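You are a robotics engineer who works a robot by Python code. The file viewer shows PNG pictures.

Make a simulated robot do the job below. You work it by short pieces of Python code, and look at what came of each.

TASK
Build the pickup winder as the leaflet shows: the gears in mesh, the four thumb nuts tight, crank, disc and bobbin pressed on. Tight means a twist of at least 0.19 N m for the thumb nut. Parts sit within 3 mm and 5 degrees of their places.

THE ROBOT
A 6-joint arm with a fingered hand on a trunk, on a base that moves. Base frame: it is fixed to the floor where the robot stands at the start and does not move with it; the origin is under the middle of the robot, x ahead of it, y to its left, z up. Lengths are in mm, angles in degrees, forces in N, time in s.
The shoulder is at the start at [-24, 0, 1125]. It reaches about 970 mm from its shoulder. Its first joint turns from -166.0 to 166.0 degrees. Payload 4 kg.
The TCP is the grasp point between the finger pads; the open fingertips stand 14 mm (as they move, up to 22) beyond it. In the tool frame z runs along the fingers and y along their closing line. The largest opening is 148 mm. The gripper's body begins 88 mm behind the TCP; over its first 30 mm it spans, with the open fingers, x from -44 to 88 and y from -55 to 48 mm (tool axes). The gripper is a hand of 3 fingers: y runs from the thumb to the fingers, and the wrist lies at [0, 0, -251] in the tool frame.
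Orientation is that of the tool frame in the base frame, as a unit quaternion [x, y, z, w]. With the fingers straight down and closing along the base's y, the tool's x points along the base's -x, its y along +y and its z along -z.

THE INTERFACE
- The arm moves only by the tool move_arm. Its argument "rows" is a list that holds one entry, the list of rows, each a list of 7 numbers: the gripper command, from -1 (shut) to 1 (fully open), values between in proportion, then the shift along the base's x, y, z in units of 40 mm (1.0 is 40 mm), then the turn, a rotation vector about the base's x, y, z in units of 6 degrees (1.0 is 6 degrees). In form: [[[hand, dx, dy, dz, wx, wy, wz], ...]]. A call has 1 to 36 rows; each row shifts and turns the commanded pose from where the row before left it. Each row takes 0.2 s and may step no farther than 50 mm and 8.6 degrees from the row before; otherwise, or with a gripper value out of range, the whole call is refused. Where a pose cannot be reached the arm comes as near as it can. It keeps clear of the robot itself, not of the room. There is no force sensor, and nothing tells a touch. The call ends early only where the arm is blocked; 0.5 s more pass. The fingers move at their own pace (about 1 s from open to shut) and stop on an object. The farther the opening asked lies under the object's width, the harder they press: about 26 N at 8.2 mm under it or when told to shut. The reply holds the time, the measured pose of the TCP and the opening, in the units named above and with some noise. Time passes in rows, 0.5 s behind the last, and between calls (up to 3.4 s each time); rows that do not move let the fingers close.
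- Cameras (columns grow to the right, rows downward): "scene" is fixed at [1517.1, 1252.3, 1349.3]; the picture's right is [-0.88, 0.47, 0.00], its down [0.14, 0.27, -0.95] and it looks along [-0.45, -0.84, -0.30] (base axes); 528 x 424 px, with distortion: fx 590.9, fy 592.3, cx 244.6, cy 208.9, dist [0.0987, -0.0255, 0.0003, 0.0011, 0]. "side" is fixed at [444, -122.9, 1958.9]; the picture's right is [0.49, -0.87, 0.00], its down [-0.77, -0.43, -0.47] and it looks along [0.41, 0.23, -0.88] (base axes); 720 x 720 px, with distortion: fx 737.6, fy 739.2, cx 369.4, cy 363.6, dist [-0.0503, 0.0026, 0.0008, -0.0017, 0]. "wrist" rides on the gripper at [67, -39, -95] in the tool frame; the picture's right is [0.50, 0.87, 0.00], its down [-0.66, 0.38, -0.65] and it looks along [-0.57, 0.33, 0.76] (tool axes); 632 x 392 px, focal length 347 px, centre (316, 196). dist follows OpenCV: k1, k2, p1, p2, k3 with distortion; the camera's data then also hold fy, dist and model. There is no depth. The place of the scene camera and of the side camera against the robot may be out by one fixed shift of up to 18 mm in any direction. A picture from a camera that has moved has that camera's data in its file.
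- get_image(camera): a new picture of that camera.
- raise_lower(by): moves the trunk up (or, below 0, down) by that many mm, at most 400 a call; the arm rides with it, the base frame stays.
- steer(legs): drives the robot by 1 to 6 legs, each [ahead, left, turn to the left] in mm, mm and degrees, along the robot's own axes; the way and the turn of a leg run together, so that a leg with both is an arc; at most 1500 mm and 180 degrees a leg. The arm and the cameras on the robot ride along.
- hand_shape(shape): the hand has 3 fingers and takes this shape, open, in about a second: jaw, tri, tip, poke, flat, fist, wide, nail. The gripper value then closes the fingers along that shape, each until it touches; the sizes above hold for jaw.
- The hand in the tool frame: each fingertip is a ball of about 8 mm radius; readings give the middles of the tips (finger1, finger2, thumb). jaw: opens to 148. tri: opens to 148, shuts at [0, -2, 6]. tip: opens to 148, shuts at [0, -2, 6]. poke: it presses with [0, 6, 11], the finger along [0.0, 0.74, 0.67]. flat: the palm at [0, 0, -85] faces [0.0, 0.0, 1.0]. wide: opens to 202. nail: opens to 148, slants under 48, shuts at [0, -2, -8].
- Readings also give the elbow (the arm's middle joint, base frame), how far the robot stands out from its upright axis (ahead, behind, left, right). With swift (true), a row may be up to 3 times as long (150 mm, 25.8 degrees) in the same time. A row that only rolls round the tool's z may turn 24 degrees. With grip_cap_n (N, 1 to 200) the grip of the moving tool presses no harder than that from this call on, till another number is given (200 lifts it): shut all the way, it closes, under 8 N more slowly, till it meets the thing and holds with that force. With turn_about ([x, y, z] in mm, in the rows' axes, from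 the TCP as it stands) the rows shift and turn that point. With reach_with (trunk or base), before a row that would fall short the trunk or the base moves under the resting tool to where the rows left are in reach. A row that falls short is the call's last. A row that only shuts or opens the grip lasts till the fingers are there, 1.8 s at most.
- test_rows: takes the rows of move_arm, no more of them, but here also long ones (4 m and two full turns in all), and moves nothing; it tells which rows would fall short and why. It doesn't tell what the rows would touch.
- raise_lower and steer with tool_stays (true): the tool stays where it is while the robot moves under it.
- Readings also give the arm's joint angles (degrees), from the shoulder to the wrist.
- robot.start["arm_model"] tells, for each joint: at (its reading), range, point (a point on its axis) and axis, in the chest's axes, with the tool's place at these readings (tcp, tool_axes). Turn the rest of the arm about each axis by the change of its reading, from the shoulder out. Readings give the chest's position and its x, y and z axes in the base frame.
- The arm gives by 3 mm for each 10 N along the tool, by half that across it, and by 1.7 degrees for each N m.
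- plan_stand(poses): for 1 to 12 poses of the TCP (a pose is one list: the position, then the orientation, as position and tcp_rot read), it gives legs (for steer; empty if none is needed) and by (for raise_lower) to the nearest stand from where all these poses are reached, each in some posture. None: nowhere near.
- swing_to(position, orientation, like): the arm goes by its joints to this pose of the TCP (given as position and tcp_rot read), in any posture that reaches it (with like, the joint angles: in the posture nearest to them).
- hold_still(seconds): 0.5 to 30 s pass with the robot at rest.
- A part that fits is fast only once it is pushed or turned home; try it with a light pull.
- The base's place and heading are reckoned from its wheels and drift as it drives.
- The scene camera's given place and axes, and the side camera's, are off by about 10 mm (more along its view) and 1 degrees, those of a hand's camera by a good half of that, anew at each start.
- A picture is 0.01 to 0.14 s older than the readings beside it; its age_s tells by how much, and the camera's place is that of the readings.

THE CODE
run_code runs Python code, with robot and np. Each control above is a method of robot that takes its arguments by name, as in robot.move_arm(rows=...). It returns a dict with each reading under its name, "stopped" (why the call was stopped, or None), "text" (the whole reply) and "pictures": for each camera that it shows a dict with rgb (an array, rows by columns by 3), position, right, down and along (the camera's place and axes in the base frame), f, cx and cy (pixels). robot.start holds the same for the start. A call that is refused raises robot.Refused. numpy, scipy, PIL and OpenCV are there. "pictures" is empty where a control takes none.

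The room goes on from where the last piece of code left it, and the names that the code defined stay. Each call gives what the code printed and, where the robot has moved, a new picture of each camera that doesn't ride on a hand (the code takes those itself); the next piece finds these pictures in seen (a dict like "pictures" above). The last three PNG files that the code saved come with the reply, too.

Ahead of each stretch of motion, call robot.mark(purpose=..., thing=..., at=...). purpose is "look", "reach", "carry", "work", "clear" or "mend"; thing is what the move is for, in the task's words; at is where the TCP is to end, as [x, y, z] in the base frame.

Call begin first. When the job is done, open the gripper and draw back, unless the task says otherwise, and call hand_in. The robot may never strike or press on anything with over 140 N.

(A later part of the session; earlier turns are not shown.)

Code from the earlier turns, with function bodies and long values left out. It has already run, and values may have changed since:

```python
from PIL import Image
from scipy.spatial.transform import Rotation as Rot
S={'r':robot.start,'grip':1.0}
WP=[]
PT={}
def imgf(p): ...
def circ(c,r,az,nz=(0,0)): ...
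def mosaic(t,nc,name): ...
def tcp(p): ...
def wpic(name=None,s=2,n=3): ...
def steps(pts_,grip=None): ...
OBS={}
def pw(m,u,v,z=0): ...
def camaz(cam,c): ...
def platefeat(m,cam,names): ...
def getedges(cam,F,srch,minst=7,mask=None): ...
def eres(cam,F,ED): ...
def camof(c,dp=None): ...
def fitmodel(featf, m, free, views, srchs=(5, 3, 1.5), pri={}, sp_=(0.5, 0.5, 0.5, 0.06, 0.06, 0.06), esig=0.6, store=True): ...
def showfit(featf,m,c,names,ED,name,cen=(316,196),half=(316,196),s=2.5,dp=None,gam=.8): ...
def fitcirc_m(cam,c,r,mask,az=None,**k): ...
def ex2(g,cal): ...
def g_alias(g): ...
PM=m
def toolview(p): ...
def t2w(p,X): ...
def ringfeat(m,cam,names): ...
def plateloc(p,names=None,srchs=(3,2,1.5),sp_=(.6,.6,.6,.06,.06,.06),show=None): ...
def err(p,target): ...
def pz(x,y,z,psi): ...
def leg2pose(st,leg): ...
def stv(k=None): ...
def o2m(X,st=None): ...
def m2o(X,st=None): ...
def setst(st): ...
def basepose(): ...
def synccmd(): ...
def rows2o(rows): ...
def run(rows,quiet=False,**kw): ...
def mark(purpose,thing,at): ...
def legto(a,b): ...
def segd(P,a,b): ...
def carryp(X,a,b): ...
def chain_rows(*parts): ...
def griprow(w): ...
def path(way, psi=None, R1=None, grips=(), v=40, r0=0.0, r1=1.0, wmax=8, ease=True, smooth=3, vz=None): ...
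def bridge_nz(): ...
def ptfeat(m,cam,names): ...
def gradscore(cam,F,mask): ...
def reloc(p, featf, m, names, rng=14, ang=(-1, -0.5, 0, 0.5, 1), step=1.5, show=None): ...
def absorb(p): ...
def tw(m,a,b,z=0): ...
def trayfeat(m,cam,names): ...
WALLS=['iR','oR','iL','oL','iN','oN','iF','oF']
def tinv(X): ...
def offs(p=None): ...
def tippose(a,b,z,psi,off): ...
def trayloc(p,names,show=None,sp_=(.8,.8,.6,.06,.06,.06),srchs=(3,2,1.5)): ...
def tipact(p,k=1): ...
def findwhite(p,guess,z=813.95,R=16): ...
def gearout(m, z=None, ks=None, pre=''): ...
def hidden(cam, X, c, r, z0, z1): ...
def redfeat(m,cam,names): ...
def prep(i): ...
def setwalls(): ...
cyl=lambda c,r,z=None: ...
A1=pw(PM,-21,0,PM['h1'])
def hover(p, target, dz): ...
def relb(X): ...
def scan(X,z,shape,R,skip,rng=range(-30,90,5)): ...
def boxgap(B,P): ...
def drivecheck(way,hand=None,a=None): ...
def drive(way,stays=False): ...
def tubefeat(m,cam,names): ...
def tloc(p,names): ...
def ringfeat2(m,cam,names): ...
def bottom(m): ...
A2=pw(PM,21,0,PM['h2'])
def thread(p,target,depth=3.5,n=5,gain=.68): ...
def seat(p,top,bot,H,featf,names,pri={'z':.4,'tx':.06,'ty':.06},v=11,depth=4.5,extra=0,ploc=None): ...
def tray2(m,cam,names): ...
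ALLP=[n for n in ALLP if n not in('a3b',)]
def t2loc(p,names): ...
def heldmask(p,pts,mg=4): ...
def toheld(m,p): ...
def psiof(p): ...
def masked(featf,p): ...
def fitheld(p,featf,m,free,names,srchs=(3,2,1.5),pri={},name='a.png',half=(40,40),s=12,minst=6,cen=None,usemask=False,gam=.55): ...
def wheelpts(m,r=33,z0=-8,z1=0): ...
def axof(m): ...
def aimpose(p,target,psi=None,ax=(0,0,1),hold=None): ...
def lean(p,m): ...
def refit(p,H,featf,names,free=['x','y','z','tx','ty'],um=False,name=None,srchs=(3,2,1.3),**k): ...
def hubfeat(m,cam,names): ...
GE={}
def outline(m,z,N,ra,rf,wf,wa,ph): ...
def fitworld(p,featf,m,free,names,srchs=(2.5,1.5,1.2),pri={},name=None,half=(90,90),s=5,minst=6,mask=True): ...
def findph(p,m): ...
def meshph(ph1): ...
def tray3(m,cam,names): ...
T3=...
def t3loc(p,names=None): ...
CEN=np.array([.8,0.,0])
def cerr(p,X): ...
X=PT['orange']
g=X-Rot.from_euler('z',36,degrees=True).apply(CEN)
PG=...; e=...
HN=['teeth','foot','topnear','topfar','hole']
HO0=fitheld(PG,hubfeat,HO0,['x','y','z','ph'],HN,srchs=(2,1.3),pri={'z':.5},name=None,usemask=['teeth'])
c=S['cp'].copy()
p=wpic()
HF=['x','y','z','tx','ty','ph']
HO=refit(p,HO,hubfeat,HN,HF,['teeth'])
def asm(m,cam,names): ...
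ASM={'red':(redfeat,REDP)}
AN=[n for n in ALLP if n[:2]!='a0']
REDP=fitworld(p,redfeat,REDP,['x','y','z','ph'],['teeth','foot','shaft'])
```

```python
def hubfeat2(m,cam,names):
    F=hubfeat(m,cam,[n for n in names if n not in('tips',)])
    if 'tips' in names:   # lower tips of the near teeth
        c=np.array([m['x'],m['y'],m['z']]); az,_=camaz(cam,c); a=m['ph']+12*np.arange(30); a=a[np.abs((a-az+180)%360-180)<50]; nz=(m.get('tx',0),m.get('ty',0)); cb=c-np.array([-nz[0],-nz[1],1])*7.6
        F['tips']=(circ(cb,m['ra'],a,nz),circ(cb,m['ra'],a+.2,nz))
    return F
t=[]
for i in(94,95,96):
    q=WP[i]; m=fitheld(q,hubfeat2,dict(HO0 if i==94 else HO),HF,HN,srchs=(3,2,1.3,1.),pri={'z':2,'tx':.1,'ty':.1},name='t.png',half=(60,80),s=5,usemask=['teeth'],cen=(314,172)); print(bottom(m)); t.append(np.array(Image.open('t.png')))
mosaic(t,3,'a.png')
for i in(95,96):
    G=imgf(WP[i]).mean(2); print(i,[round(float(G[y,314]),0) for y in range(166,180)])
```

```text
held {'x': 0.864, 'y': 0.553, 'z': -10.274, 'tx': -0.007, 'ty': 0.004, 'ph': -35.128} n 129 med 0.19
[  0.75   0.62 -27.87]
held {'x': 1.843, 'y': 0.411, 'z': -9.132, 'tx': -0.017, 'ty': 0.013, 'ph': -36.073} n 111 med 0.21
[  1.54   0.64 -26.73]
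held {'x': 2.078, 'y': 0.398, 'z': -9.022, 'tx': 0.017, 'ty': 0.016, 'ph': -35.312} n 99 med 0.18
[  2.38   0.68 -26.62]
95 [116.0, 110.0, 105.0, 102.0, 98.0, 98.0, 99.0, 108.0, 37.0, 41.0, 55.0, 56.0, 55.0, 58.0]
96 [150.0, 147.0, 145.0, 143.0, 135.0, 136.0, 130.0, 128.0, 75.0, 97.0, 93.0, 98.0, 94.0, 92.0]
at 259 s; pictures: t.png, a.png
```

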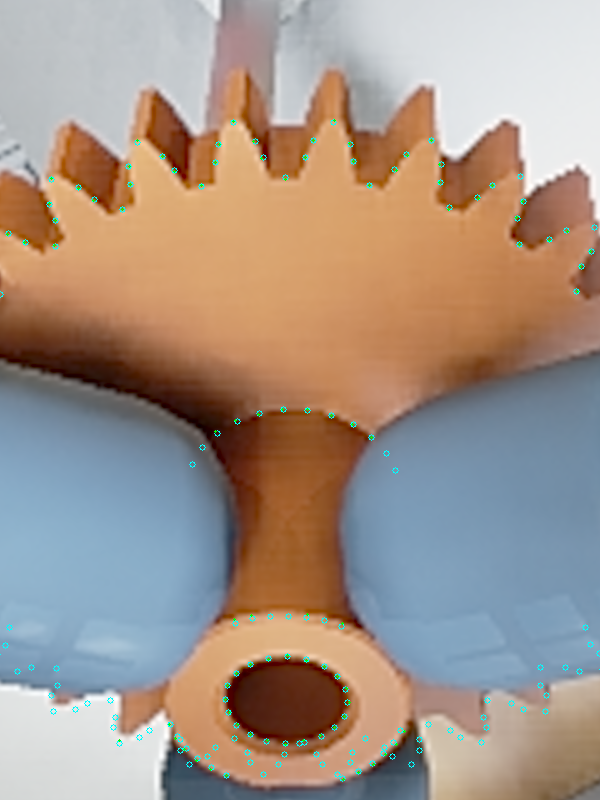

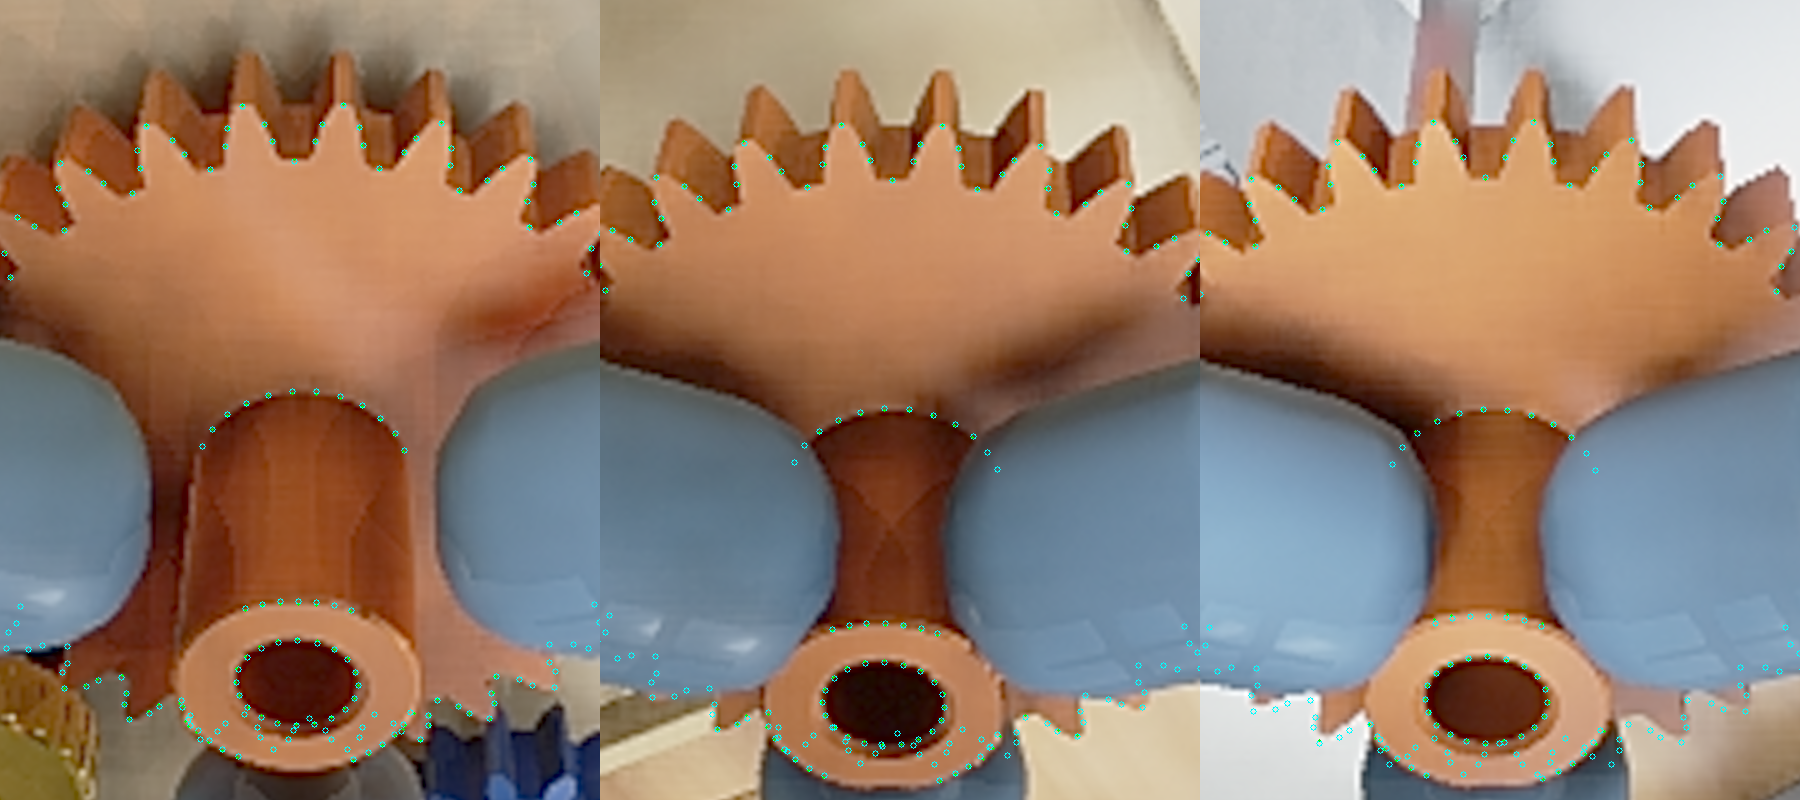

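```python
HO=m; HOLD=bottom(HO); S['cp']=tcp(p)[0].copy(); UU=pw(PM,1,0)-pw(PM,0,0)
psi=(meshph(REDP['ph'])-HO['ph']-23-39+15)%30+39-15; print(psi)
g,R1=aimpose(p,A1+[0,0,20]+1.*UU,psi=psi,ax=axof(HO))
run(path([g+[0,0,14],g],R1=R1,v=13,r1=.7))
ASM['red']=(redfeat,REDP); AN2=AN+['red.teeth','red.foot']
def aloc(p,names=None,show=None):
    names=names or AN2; _,ED,_=fitmodel(asm,{},[],{p['id']:names},srchs=(3,2,1.3),sp_=(.8,.8,.6,.06,.06,.06))
    if show: showfit(asm,{},p['id'],names,ED[p['id']],show,s=2.2)
def lookO(H,show=None):
    p=wpic(); m=fitheld(p,hubfeat,H,HF,HN,srchs=(3,2,1.3,1.),pri={'z':1,'tx':.1,'ty':.1},name=None,usemask=['teeth']); heldmask(p,wheelpts(m)); aloc(p,show=show); print('lean',lean(p,m),'psi',round(psiof(p),2)); return p,m
p,HO=lookO(HO,'a.png'); HOLD=bottom(HO); e=err(p,A1)
```

```text
38.970589877766436
t 260.3 pos [608.7, 273.2, 913.5] yaw/tilt [38.28 -1.12  0.09] w 13.5 j [-3.4, 51.3, 0.0, 57.8, -1.1, 64.2, -72.2] base [249.2, -253.0, 52.3]  
pic 97 tcp [594.77 271.9  913.98] cmd [593.97 272.31 913.37]
held {'x': 2.098, 'y': 0.371, 'z': -8.933, 'tx': 0.023, 'ty': 0.017, 'ph': -35.38} n 99 med 0.20
97 n 206 med 0.22 dp [-0.55 -0.41 -0.02 -0.04  0.04  0.03]
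lean [-0.3  -0.48] psi 38.72
tcp [594.1  271.43 913.88] to go [ -0.2   -0.29 -20.61]
at 260 s; pictures: scene, side, a.png
```

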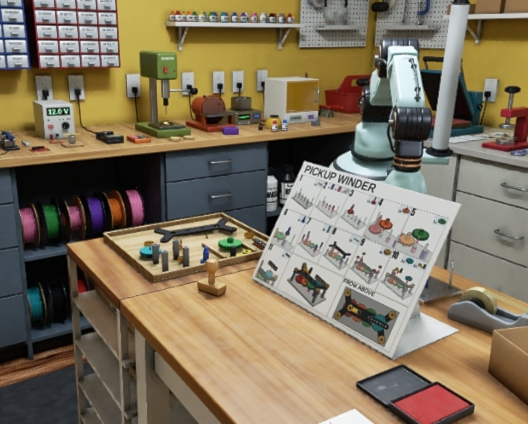

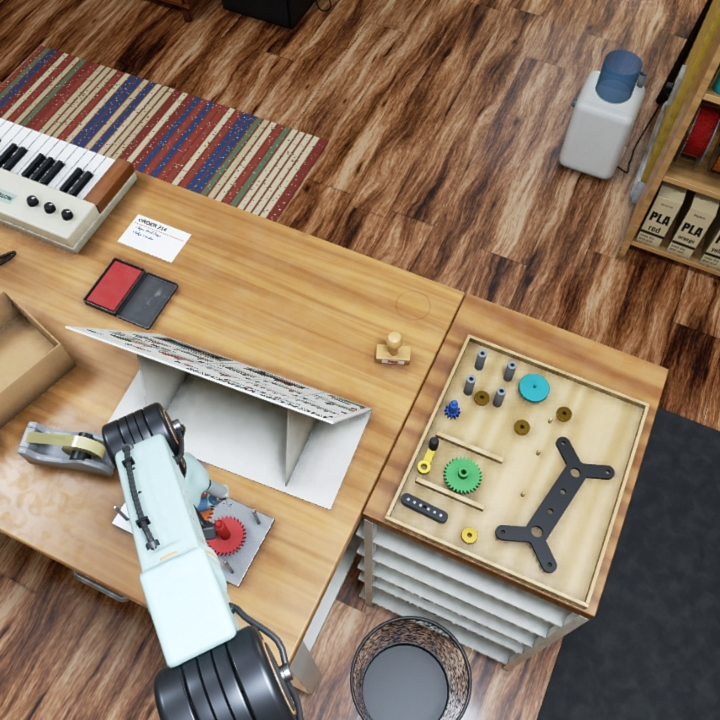

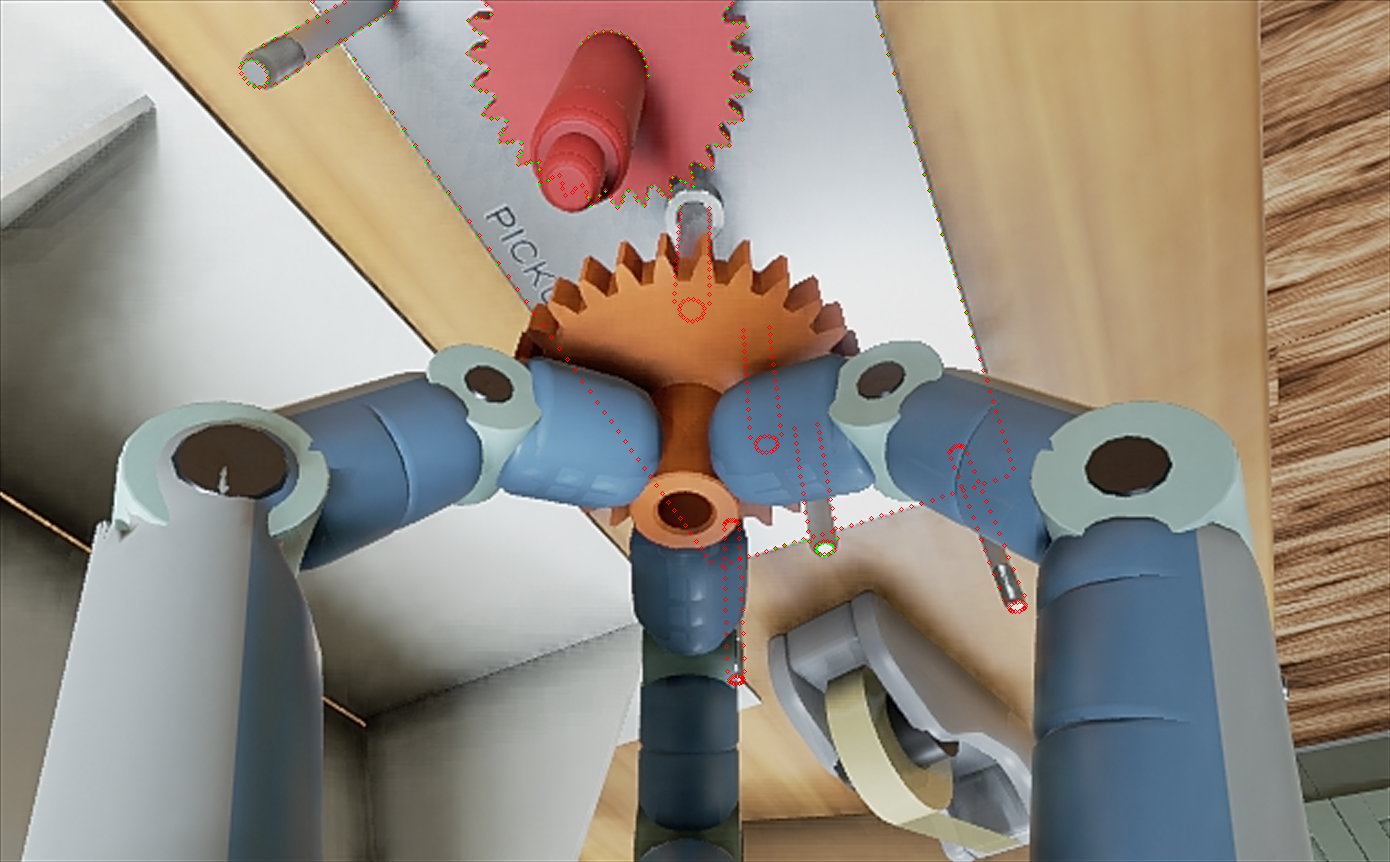

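```python
run(path([S['cp']+[0,.2,-17.5]],v=6))
p,HO=lookO(HO); HOLD=bottom(HO); e=err(p,A1)
if np.hypot(*e[:2])<2:
    thread(p,A1,depth=5,n=4,gain=.55)
    p,m=lookO(HO); e=err(p,A1); d=bottom(m)-bottom(HO); print(d)
    if e[2]>3.5 and np.linalg.norm(d)<1.8:
        g=hover(p,[A1[0],A1[1],826.2+2.2],0); run(path([[S['cp'][0]+.4*e[0],S['cp'][1]+.4*e[1],g[2]]],v=9))
        p,HO=lookO(m,'a.png'); HOLD=bottom(HO); err(p,[A1[0],A1[1],826.2])
        REDP=fitworld(p,redfeat,REDP,['ph','x','y'],['teeth','foot'],pri={'x':.3,'y':.3}); print('want',meshph(REDP['ph']),'have',(HO['ph']+23+psiof(p))%30)
```

```text
t 261.4 pos [608.5, 272.9, 897.3] yaw/tilt [38.28 -1.12  0.09] w 13.6 j [-3.5, 52.7, 0.0, 58.0, -1.1, 62.7, -72.1] base [249.2, -253.0, 52.3]  
pic 98 tcp [593.65 272.54 897.22] cmd [593.97 272.51 895.87]
held {'x': 2.18, 'y': 0.376, 'z': -8.917, 'tx': 0.014, 'ty': 0.02, 'ph': -37.193} n 101 med 0.15
98 n 220 med 0.20 dp [ 0.02 -0.07 -0.42 -0.04  0.03  0.01]
lean [ 0.23 -0.3 ] psi 38.72
tcp [593.6  272.4  896.73] to go [ 0.41 -1.26 -3.48]
t 262.7 pos [608.0, 272.8, 888.4] yaw/tilt [38.28 -1.12  0.09] w 13.3 j [-3.5, 53.3, 0.0, 58.4, -1.1, 61.7, -72.1] base [249.2, -253.0, 52.3]  
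pic 99 tcp [593.07 271.41 888.17] cmd [594.2  271.81 887.39]
held {'x': 2.491, 'y': 0.245, 'z': -9.232, 'tx': 0.019, 'ty': 0.008, 'ph': -37.935} n 103 med 0.15
99 n 236 med 0.21 dp [ 0.43  0.16 -0.14 -0.04  0.02  0.03]
lean [-0.47  0.07] psi 38.76
tcp [593.45 271.52 887.97] to go [ 0.55 -0.4   5.29]
[ 0.39 -0.35 -0.32]
t 264.2 pos [608.6, 272.6, 858.0] yaw/tilt [38.28 -1.12  0.09] w 13.2 j [-3.4, 56.1, 0.0, 58.1, -1.2, 59.0, -72.0] base [249.2, -253.0, 52.3]  
pic 100 tcp [594.29 271.73 856.65] cmd [594.42 271.65 854.38]
held {'x': 2.478, 'y': 0.501, 'z': -8.919, 'tx': 0.035, 'ty': 0.026, 'ph': -36.317} n 96 med 0.21
100 n 235 med 0.20 dp [-0.5   0.11 -0.58 -0.02  0.    0.08]
lean [-0.61 -1.35] psi 38.72
tcp [593.69 271.85 856.04] to go [-0.11 -1.32 -3.27]
fit {'ph': 7.88, 'x': 599.23, 'y': 230.75} n 97 med 0.20
want 26.518547574333354 have 25.405495901816664
at 264 s; pictures: scene, side, a.png
```

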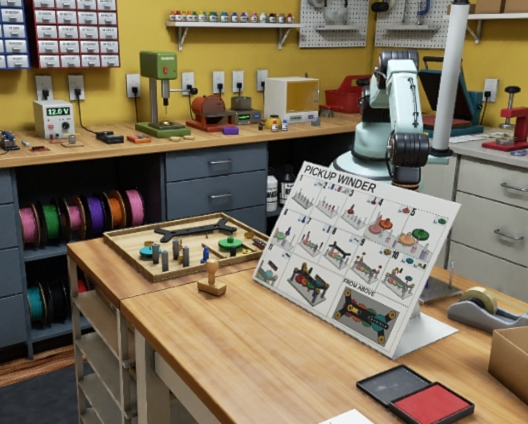

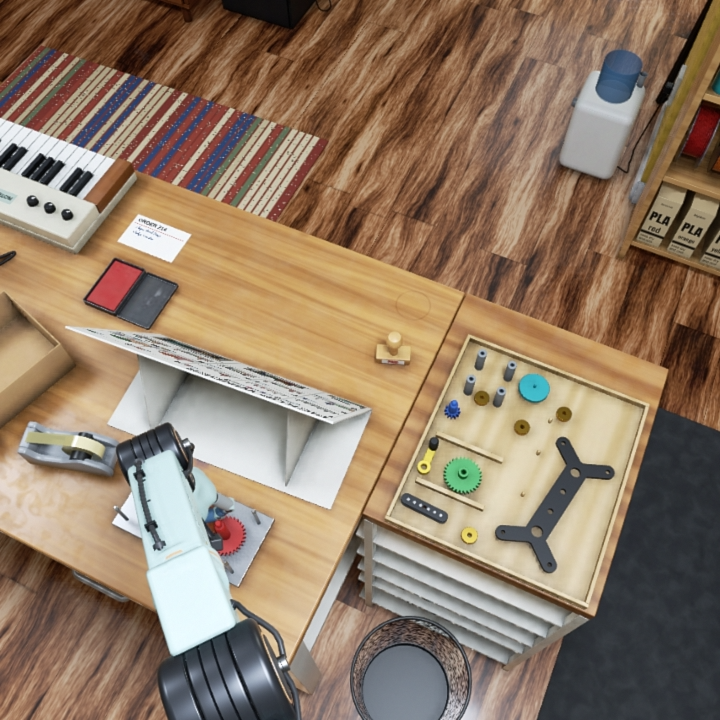

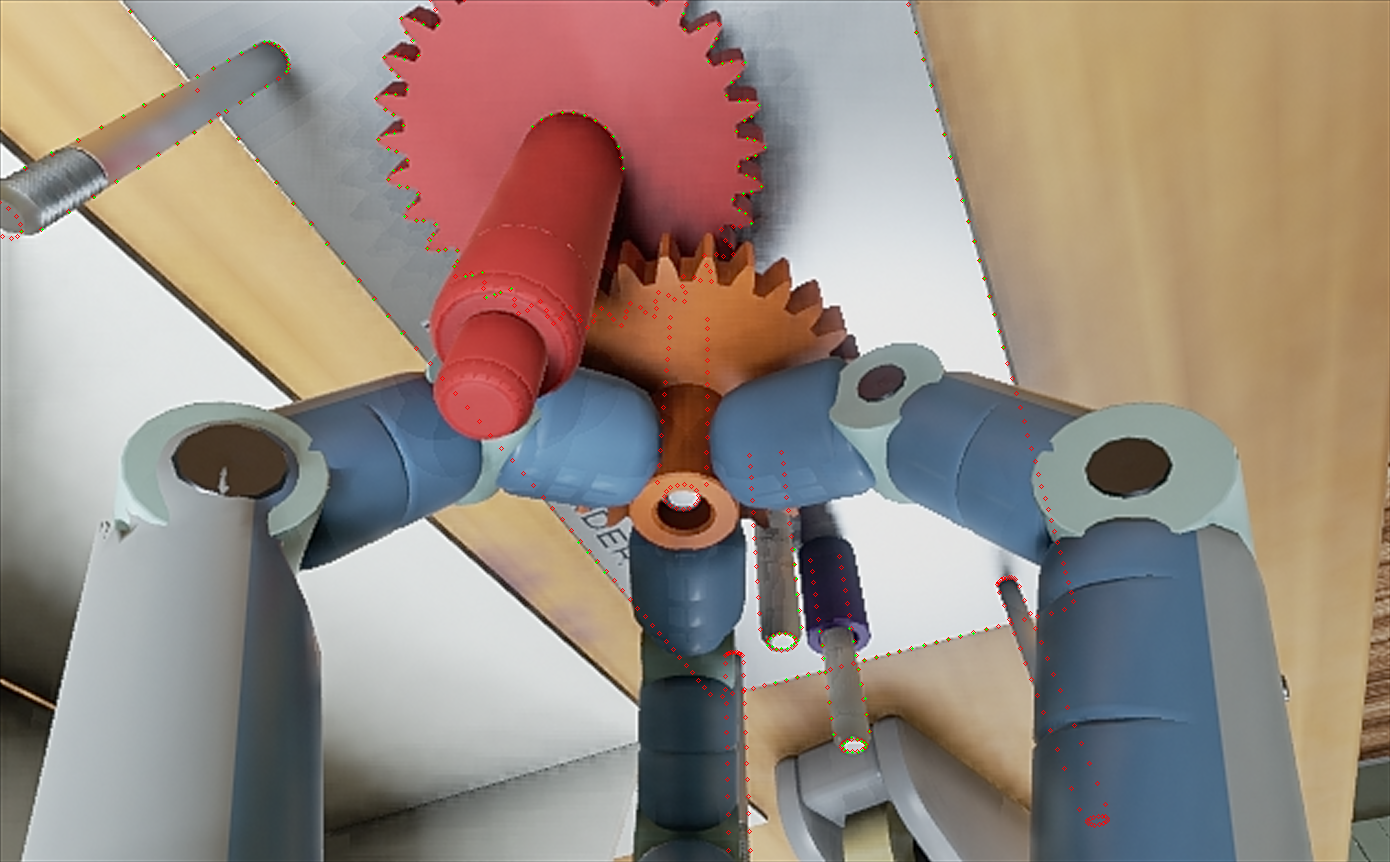

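```python
def turnrows(dz,dpsi,n):
    return [[S['grip'],0,0,d/40,0,0,(dpsi/6 if i==0 else 0)] for i,d in enumerate(dz)]
run(turnrows([-1.5,-1.5,-1.5,-1.5],1.2,4))
p,m=lookO(HO); HOLD=bottom(m); e=err(p,[A1[0],A1[1],826.2]); print('off',offs(),'slid',m['z']-HO['z'])
REDP=fitworld(p,redfeat,REDP,['ph','x','y'],['teeth','foot'],pri={'x':.3,'y':.3}); print('want',meshph(REDP['ph']),'have',(m['ph']+23+psiof(p))%30)
if e[2]>1.8:
    g=hover(p,[A1[0],A1[1],818.6],-.2); run(path([[S['cp'][0],S['cp'][1],g[2]]],v=2.5))
    p,m=lookO(m,'a.png'); HOLD=bottom(m); e=err(p,[A1[0],A1[1],818.6]); print('off',offs(),'slid',m['z']-HO['z'])
    REDP=fitworld(p,redfeat,REDP,['ph','x','y'],['teeth','foot'],pri={'x':.3,'y':.3}); print('want',meshph(REDP['ph']),'have',(m['ph']+23+psiof(p))%30)
```

```text
t 265.3 pos [608.7, 271.7, 848.6] yaw/tilt [39.88 -1.31  0.26] w 13.2 j [-3.4, 57.1, 0.0, 57.4, -1.2, 59.1, -73.4] base [249.2, -253.0, 52.3]  
pic 101 tcp [594.43 271.67 848.74] cmd [594.42 271.65 848.38]
held {'x': 2.334, 'y': 0.629, 'z': -8.716, 'tx': 0.035, 'ty': 0.032, 'ph': -36.282} n 85 med 0.24
101 n 231 med 0.24 dp [-0.16  0.22 -0.16 -0.02  0.02  0.02]
lean [-0.1  -1.39] psi 40.11
tcp [594.21 271.87 848.55] to go [-0.2  -1.36  4.03]
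off [-0.21  0.21  0.17] slid 0.20299167920275352
fit {'ph': 8.02, 'x': 599.22, 'y': 230.78} n 95 med 0.22
want 26.175457430026768 have 26.824705265475238
t 266.4 pos [609.1, 272.2, 844.9] yaw/tilt [39.88 -1.31  0.26] w 13.2 j [-3.4, 57.6, 0.0, 57.1, -1.2, 59.0, -73.4] base [249.2, -253.0, 52.3]  
pic 102 tcp [594.29 272.02 844.81] cmd [594.42 271.65 844.61]
held {'x': 2.058, 'y': 0.633, 'z': -8.549, 'tx': 0.041, 'ty': 0.03, 'ph': -35.639} n 91 med 0.25
102 n 232 med 0.27 dp [ 0.34 -0.08  0.46 -0.02  0.01 -0.01]
lean [-0.45 -1.53] psi 40.11
tcp [594.62 271.9  845.24] to go [-0.5  -1.27 -0.43]
off [0.2  0.24 0.63] slid 0.36930831930194685
fit {'ph': 8.0, 'x': 599.19, 'y': 230.76} n 90 med 0.23
want 26.21171146319432 have 27.466367721521678
at 266 s; pictures: scene, side, a.png
```

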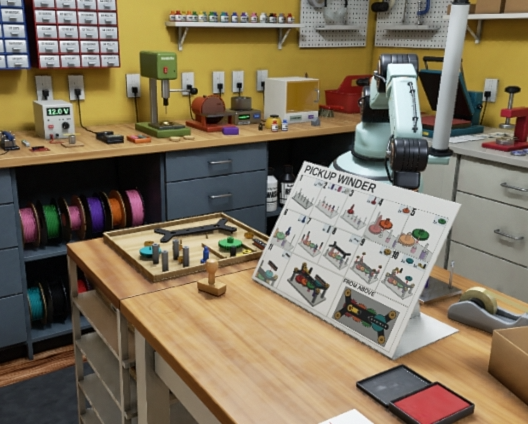

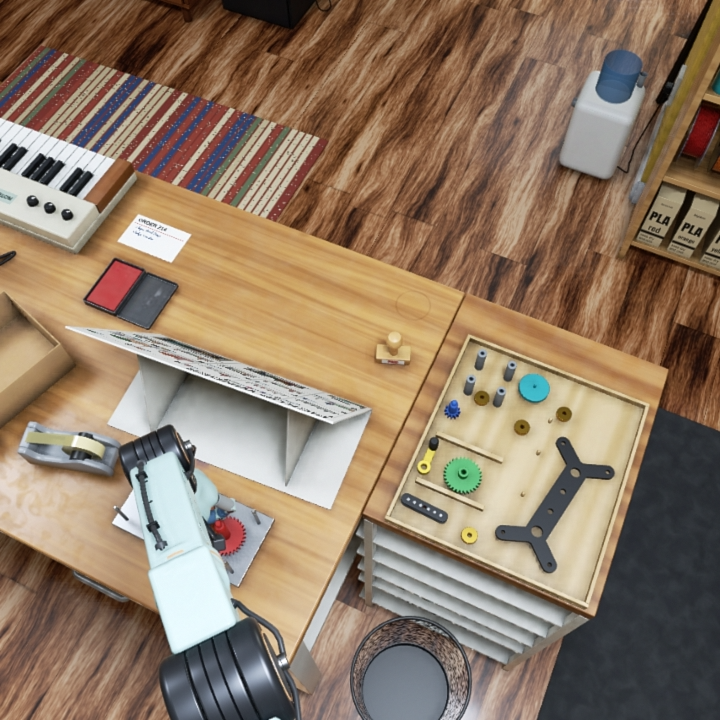

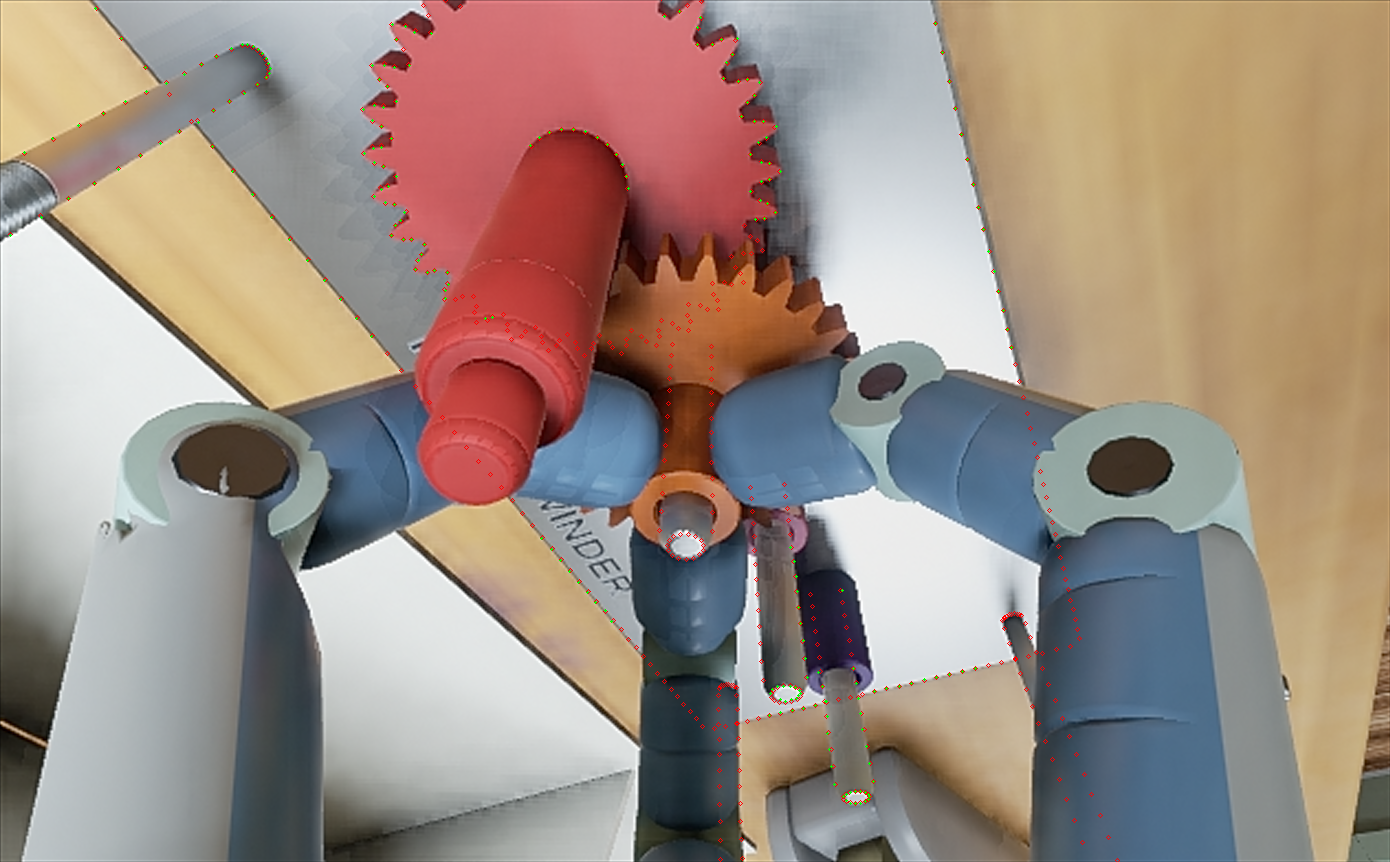

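```python
c=S['cp'].copy(); ORP=dict(GE['orange'],x=A1[0],y=A1[1],z=818.6+17.6,ph=(m['ph']+psiof(p)))
mark('clear','orange gear',(600,255,925))
run(chain_rows(lambda:griprow(23),lambda:path([[c[0],c[1],885],[c[0],c[1],908],[600,255,925]],psi=38,r0=.6,v=28)))
p=wpic('b.png'); aloc(p)
ORP=fitworld(p,hubfeat,findph(p,ORP),['x','y','z','ph'],['teeth','foot','top'],name='a.png'); ASM['or']=(hubfeat,ORP); print(A1)
X=PT['green']; want=meshph(ORP['ph']); have=(GE['green']['ph']+17.7)%30; print(want,have,'grasp psi',(37-(want-have))%30)
def test(way,**k):
    rows=path(way,v=400,wmax=60,ease=False,smooth=0,**k); r=robot.test_rows(rows=[rows2o(rows)]); print(r['text'] if isinstance(r,dict) else r)
test([[640,30,925],[X[0],X[1],900],[X[0],X[1],825]]); test([[A2[0],A2[1],940],[A2[0],A2[1],847]])
```

```text
t 268.7 pos [616.4, 256.5, 926.4] yaw/tilt [37.7   0.22 -0.65] w 22.5 j [-2.1, 47.6, 0.0, 63.4, -0.8, 61.0, -72.8] base [249.2, -253.0, 52.3]  
pic 103 tcp [600.96 255.6  925.51] cmd [600. 255. 925.]
103 n 312 med 0.18 dp [ 0.    0.07  0.08 -0.03  0.    0.04]
fit {'x': 595.84, 'y': 273.67, 'z': 835.37, 'ph': 5.14} n 196 med 0.23
[595.39 272.72 866.7 ]
3.3633984912807477 27.28195231319546 grasp psi 0.9185538219147134
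every row is in reach
fingertips at the last pose, as now bent (base frame): [[869.0, -54.0, 833.0], [896.0, -34.0, 834.0], [899.0, -66.0, 834.0]]
every row is in reach
fingertips at the last pose, as now bent (base frame): [[588.0, 312.0, 855.0], [615.0, 333.0, 856.0], [619.0, 300.0, 856.0]]
at 269 s; pictures: scene, side, b.png, a.png
```

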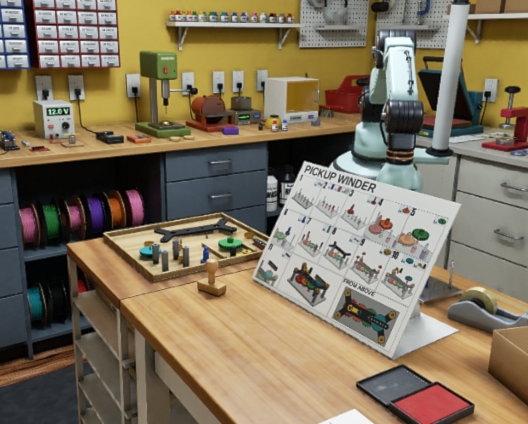

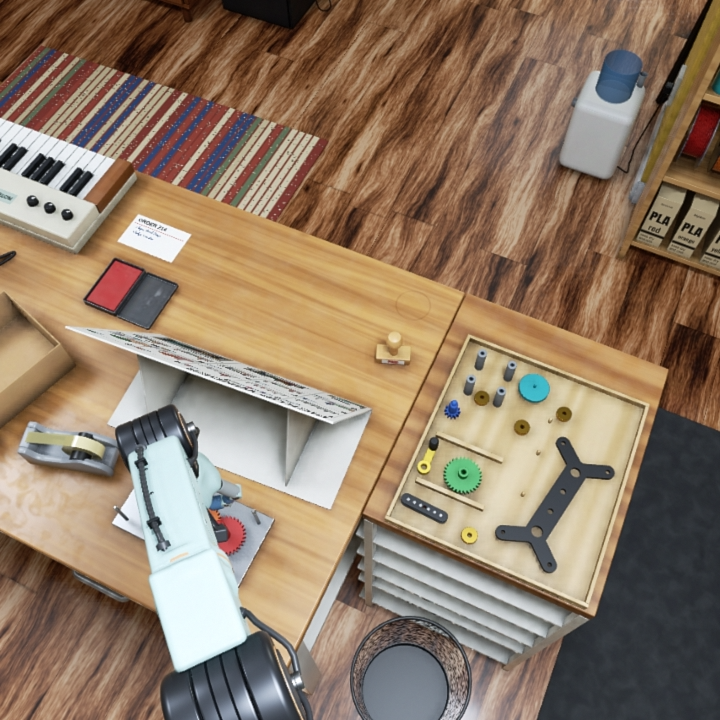

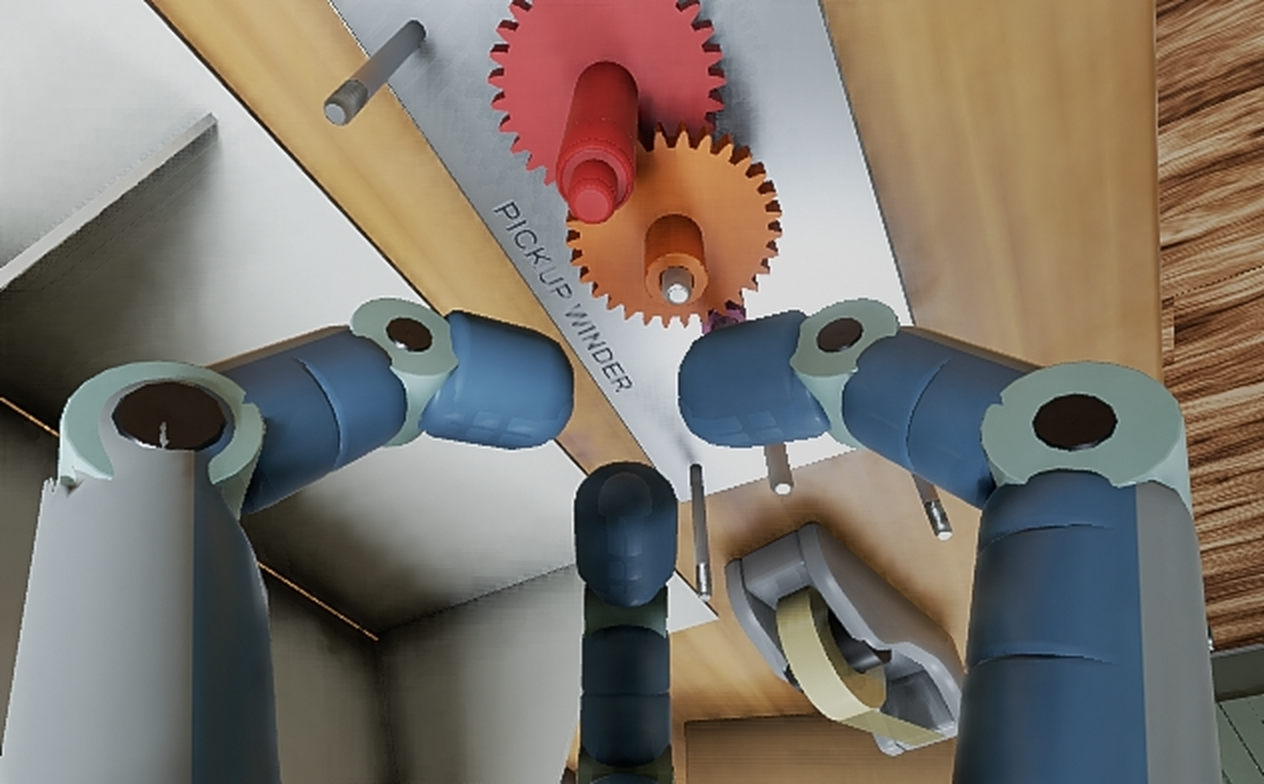

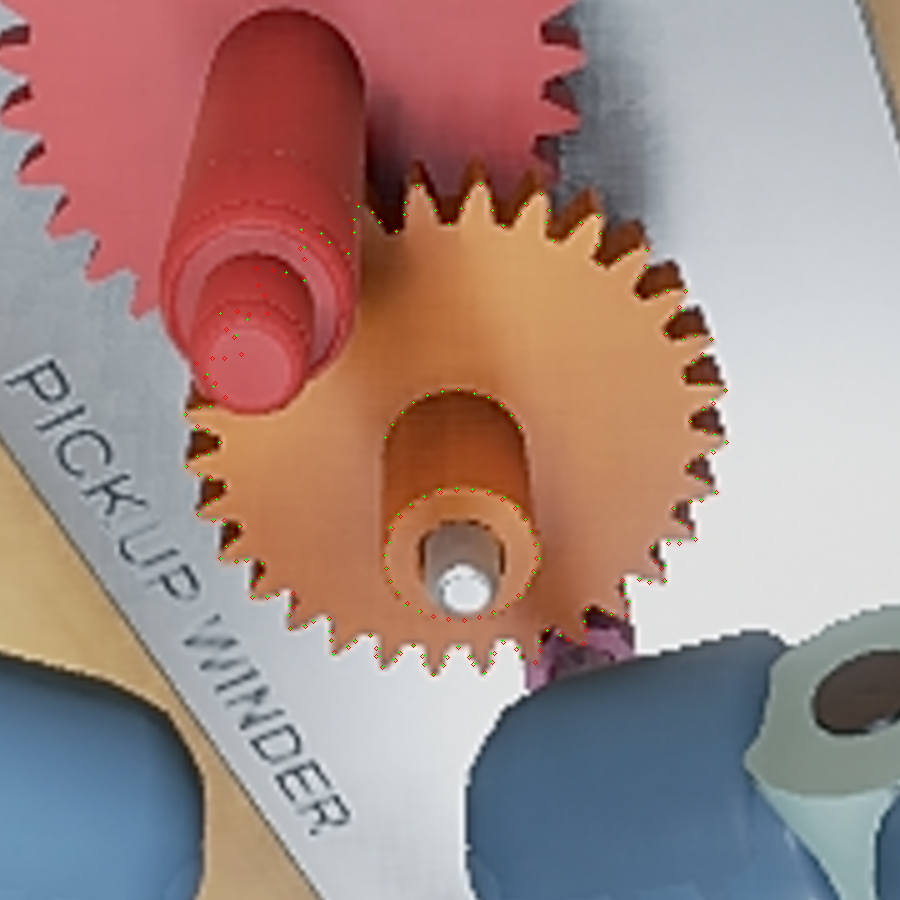

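```python
OBS.pop('orange'); T3=[n for n in T3 if not n.startswith('orange')]
OBS['orP']=[cyl(A1,31.9,836),cyl(A1,8.3,859)]
g=X-Rot.from_euler('z',31,degrees=True).apply(CEN)
mark('reach','green gear',(X[0],X[1],825.5))
run(path([[618,130,925],[650,-30,920],[830,-55,900],[g[0],g[1],872],[g[0],g[1],848]],psi=31,grips=[(0.2,25)],vz=lambda q:np.interp(q[2],[850,900],[14,42])))
p=wpic('a.png'); GN=WALLS+['bN','bs1','bNL','bs2']+['green.'+w for w in('teeth','foot','top','hole')]; t3loc(p,GN); e=cerr(p,X)
```

```text
t 272.8 pos [886.8, -50.7, 848.5] yaw/tilt [30.74 -0.13 -0.39] w 24.4 j [33.5, 62.9, 0.0, 47.8, 4.4, 62.7, -103.6] base [249.2, -253.0, 52.3]  
pic 104 tcp [874.47 -49.96 848.38] cmd [874.03 -50.75 848.  ]
104 n 213 med 0.18 dp [-0.55  1.02  0.2  -0.04  0.01  0.03]
tcp [873.86 -48.99 848.52] off [-0.17  1.76  0.52]
centre error [ 0.17 -1.76]
at 273 s; pictures: scene, side, a.png
```

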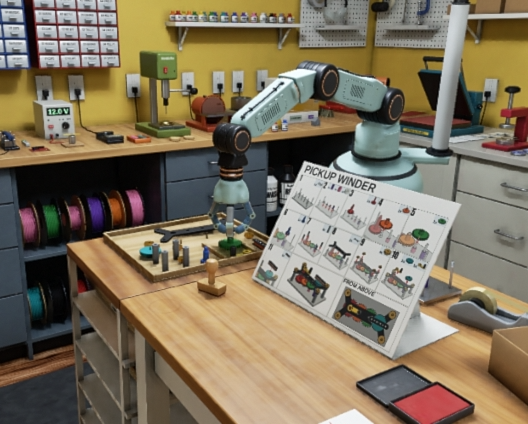

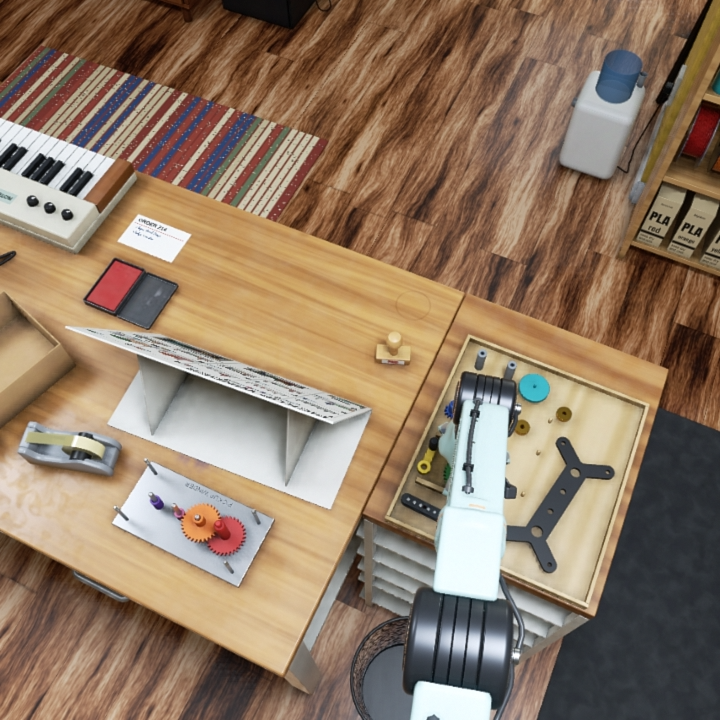

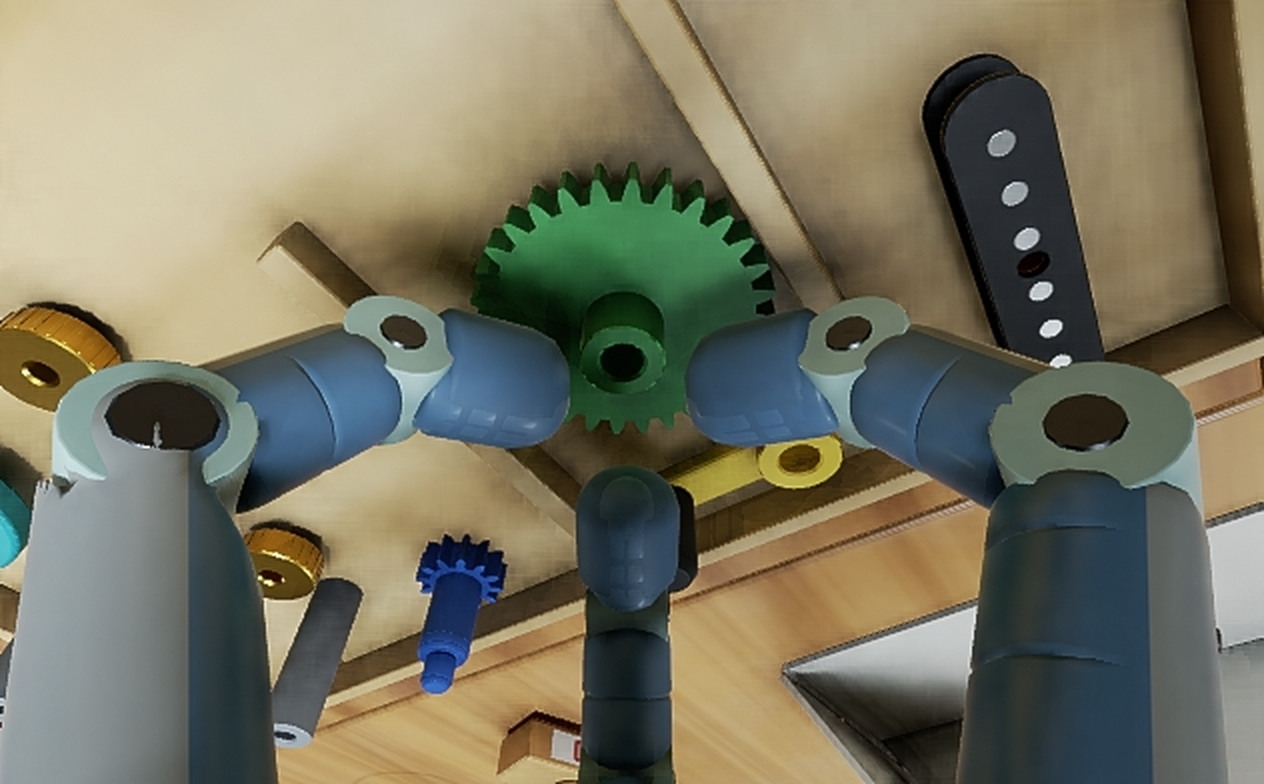

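```python
c=S['cp']+[.7*e[0],.7*e[1],0]
run(steps([[c[0],c[1],z] for z in(843.5,837,831,826.5,824.6)]))
p=wpic(); t3loc(p,GN); e=cerr(p,X)
HG0=toheld(GE['green'],p); HG0['H']=17.9
HG0=fitheld(p,hubfeat,HG0,['x','y','z','ph'],HN,srchs=(2,1.3),pri={'z':.5},name=None,usemask=['teeth'])
if np.hypot(*e[:2])<2:
    run(griprow(None),grip_cap_n=12); print(S['r']['fingertips'])
    mark('carry','green gear',(592,314.6,848)); c=S['cp'].copy()
    run(steps([c+[0,0,z] for z in(3,9,17,28,42)]))
    p=wpic(); HG=fitheld(p,hubfeat,HG0,HF,HN,srchs=(4,3,2,1.3),pri={'z':.7,'tx':.06,'ty':.06},name='a.png',half=(100,85),s=6,usemask=['teeth'])
```

```text
t 274.0 pos [887.1, -53.1, 825.6] yaw/tilt [30.74 -0.13 -0.39] w 24.4 j [33.5, 65.0, 0.0, 47.4, 4.5, 61.1, -103.7] base [249.2, -253.0, 52.3]  
pic 105 tcp [874.05 -51.96 825.74] cmd [874.15 -51.99 824.6 ]
105 n 167 med 0.27 dp [ 0.21  1.14  0.48 -0.05 -0.04  0.03]
tcp [874.27 -50.87 826.18] off [0.13 1.11 1.58]
centre error [-0.25  0.12]
held {'x': 1.051, 'y': 0.332, 'z': -2.907, 'ph': -21.725} n 129 med 0.24
t 275.1 pos [887.0, -53.3, 825.5] yaw/tilt [30.74 -0.13 -0.39] w 13.6 j [33.5, 64.8, 0.0, 47.8, 4.5, 60.8, -103.8] base [249.2, -253.0, 52.3]  
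[[12.3, 6.3, -9.6], [-11.8, 6.2, -8.3], [-0.1, -14.1, -8.9]]
t 276.6 pos [887.1, -52.3, 869.5] yaw/tilt [30.74 -0.13 -0.39] w 13.3 j [33.7, 60.7, 0.0, 48.9, 4.4, 63.7, -103.8] base [249.2, -253.0, 52.3]  
pic 106 tcp [873.44 -51.45 868.87] cmd [874.15 -51.99 866.6 ]
held {'x': 1.218, 'y': 0.602, 'z': -1.996, 'tx': 0.001, 'ty': -0.011, 'ph': -20.547} n 111 med 0.18
at 277 s; pictures: scene, side, a.png
```

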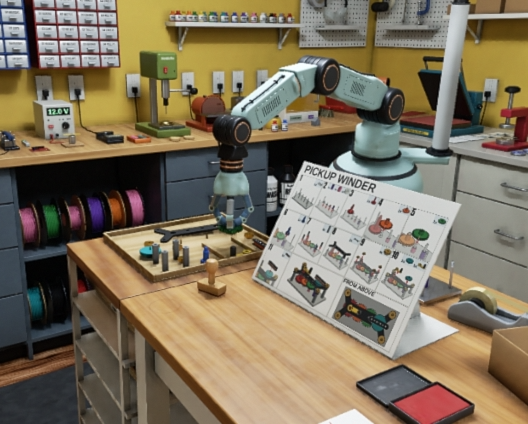

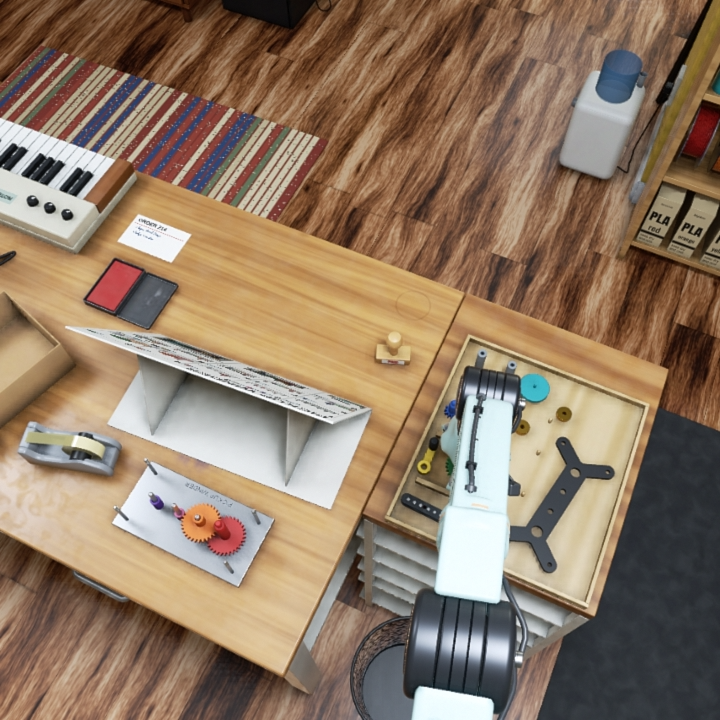

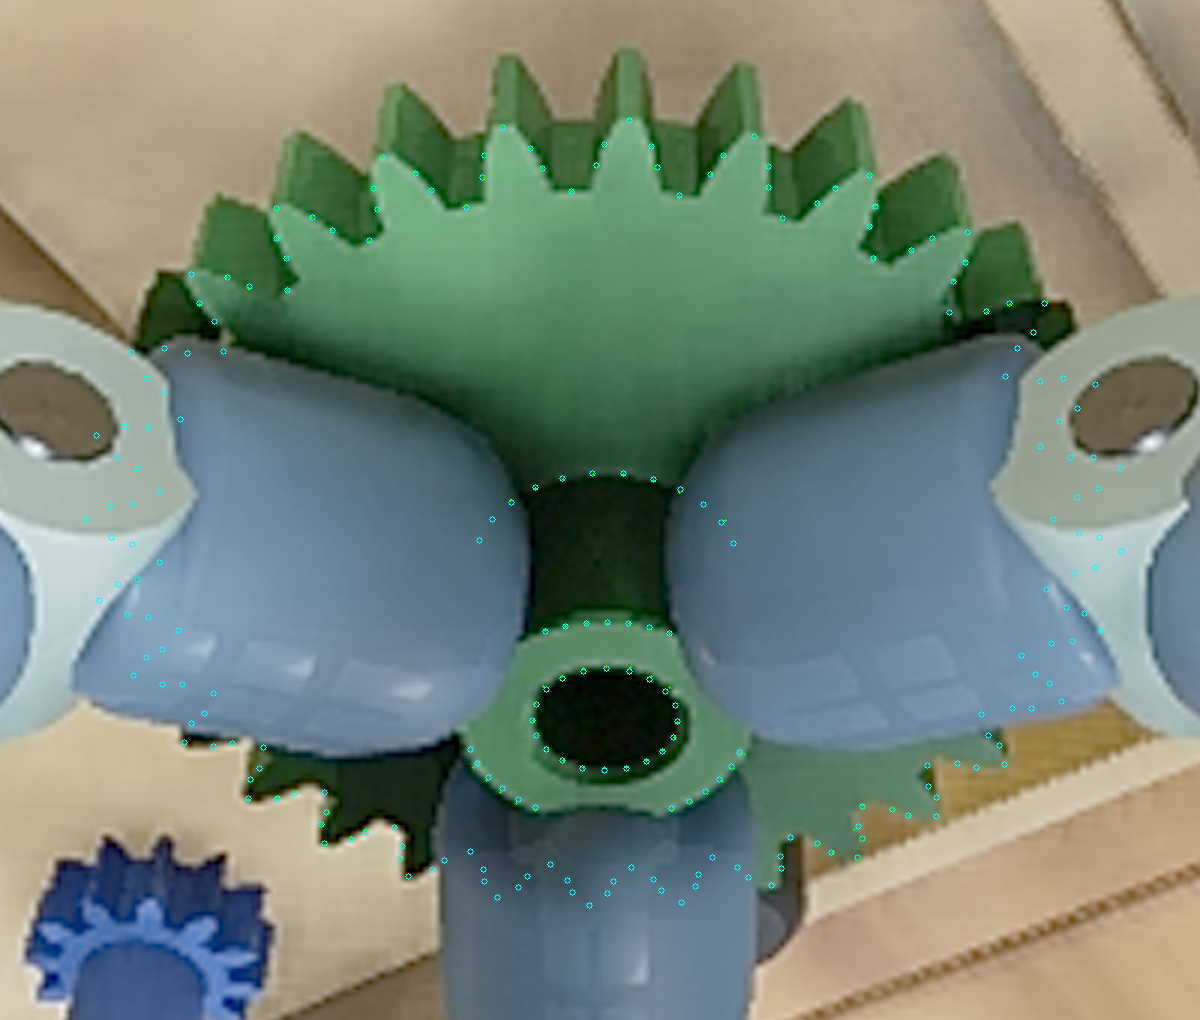

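```python
HOLD=bottom(HG); psi=(meshph(ORP['ph'])-HG['ph']-17.7-36+15)%30+36-15; print(psi)
g,R1=aimpose(p,A2+[0,0,7],psi=psi,ax=axof(HG)); g[:2]+=[-.3,0]
run(path([[850,-55,915],[650,-30,940],[612,150,940],[g[0]+2,g[1]-8,940],[g[0],g[1],915],g],R1=R1,vz=lambda q:np.interp(q[2],[893,935],[10,40]) if q[1]>200 else 40,r1=.8))
AN=[n for n in AN if n not in('a1s',)]; AN2=AN+['red.teeth','red.foot','or.teeth','or.foot']
p,HG=lookO(HG,'a.png'); HOLD=bottom(HG); e=err(p,A2)
```

```text
36.210146216568745
t 281.5 pos [607.0, 313.6, 892.3] yaw/tilt [35.86  0.19  0.54] w 13.0 j [-5.2, 60.1, 0.0, 43.6, -0.3, 68.8, -68.2] base [249.2, -253.0, 52.3]  
pic 107 tcp [592.1  313.97 891.81] cmd [591.79 312.82 891.32]
held {'x': 1.003, 'y': 0.344, 'z': -1.846, 'tx': -0.012, 'ty': -0.006, 'ph': -19.348} n 108 med 0.22
107 n 178 med 0.16 dp [-0.09 -0.09 -0.6  -0.02  0.03 -0.01]
lean [0.8  0.55] psi 36.09
tcp [591.97 313.84 891.17] to go [-0.32  0.04 -4.72]
at 281 s; pictures: scene, side, a.png
```

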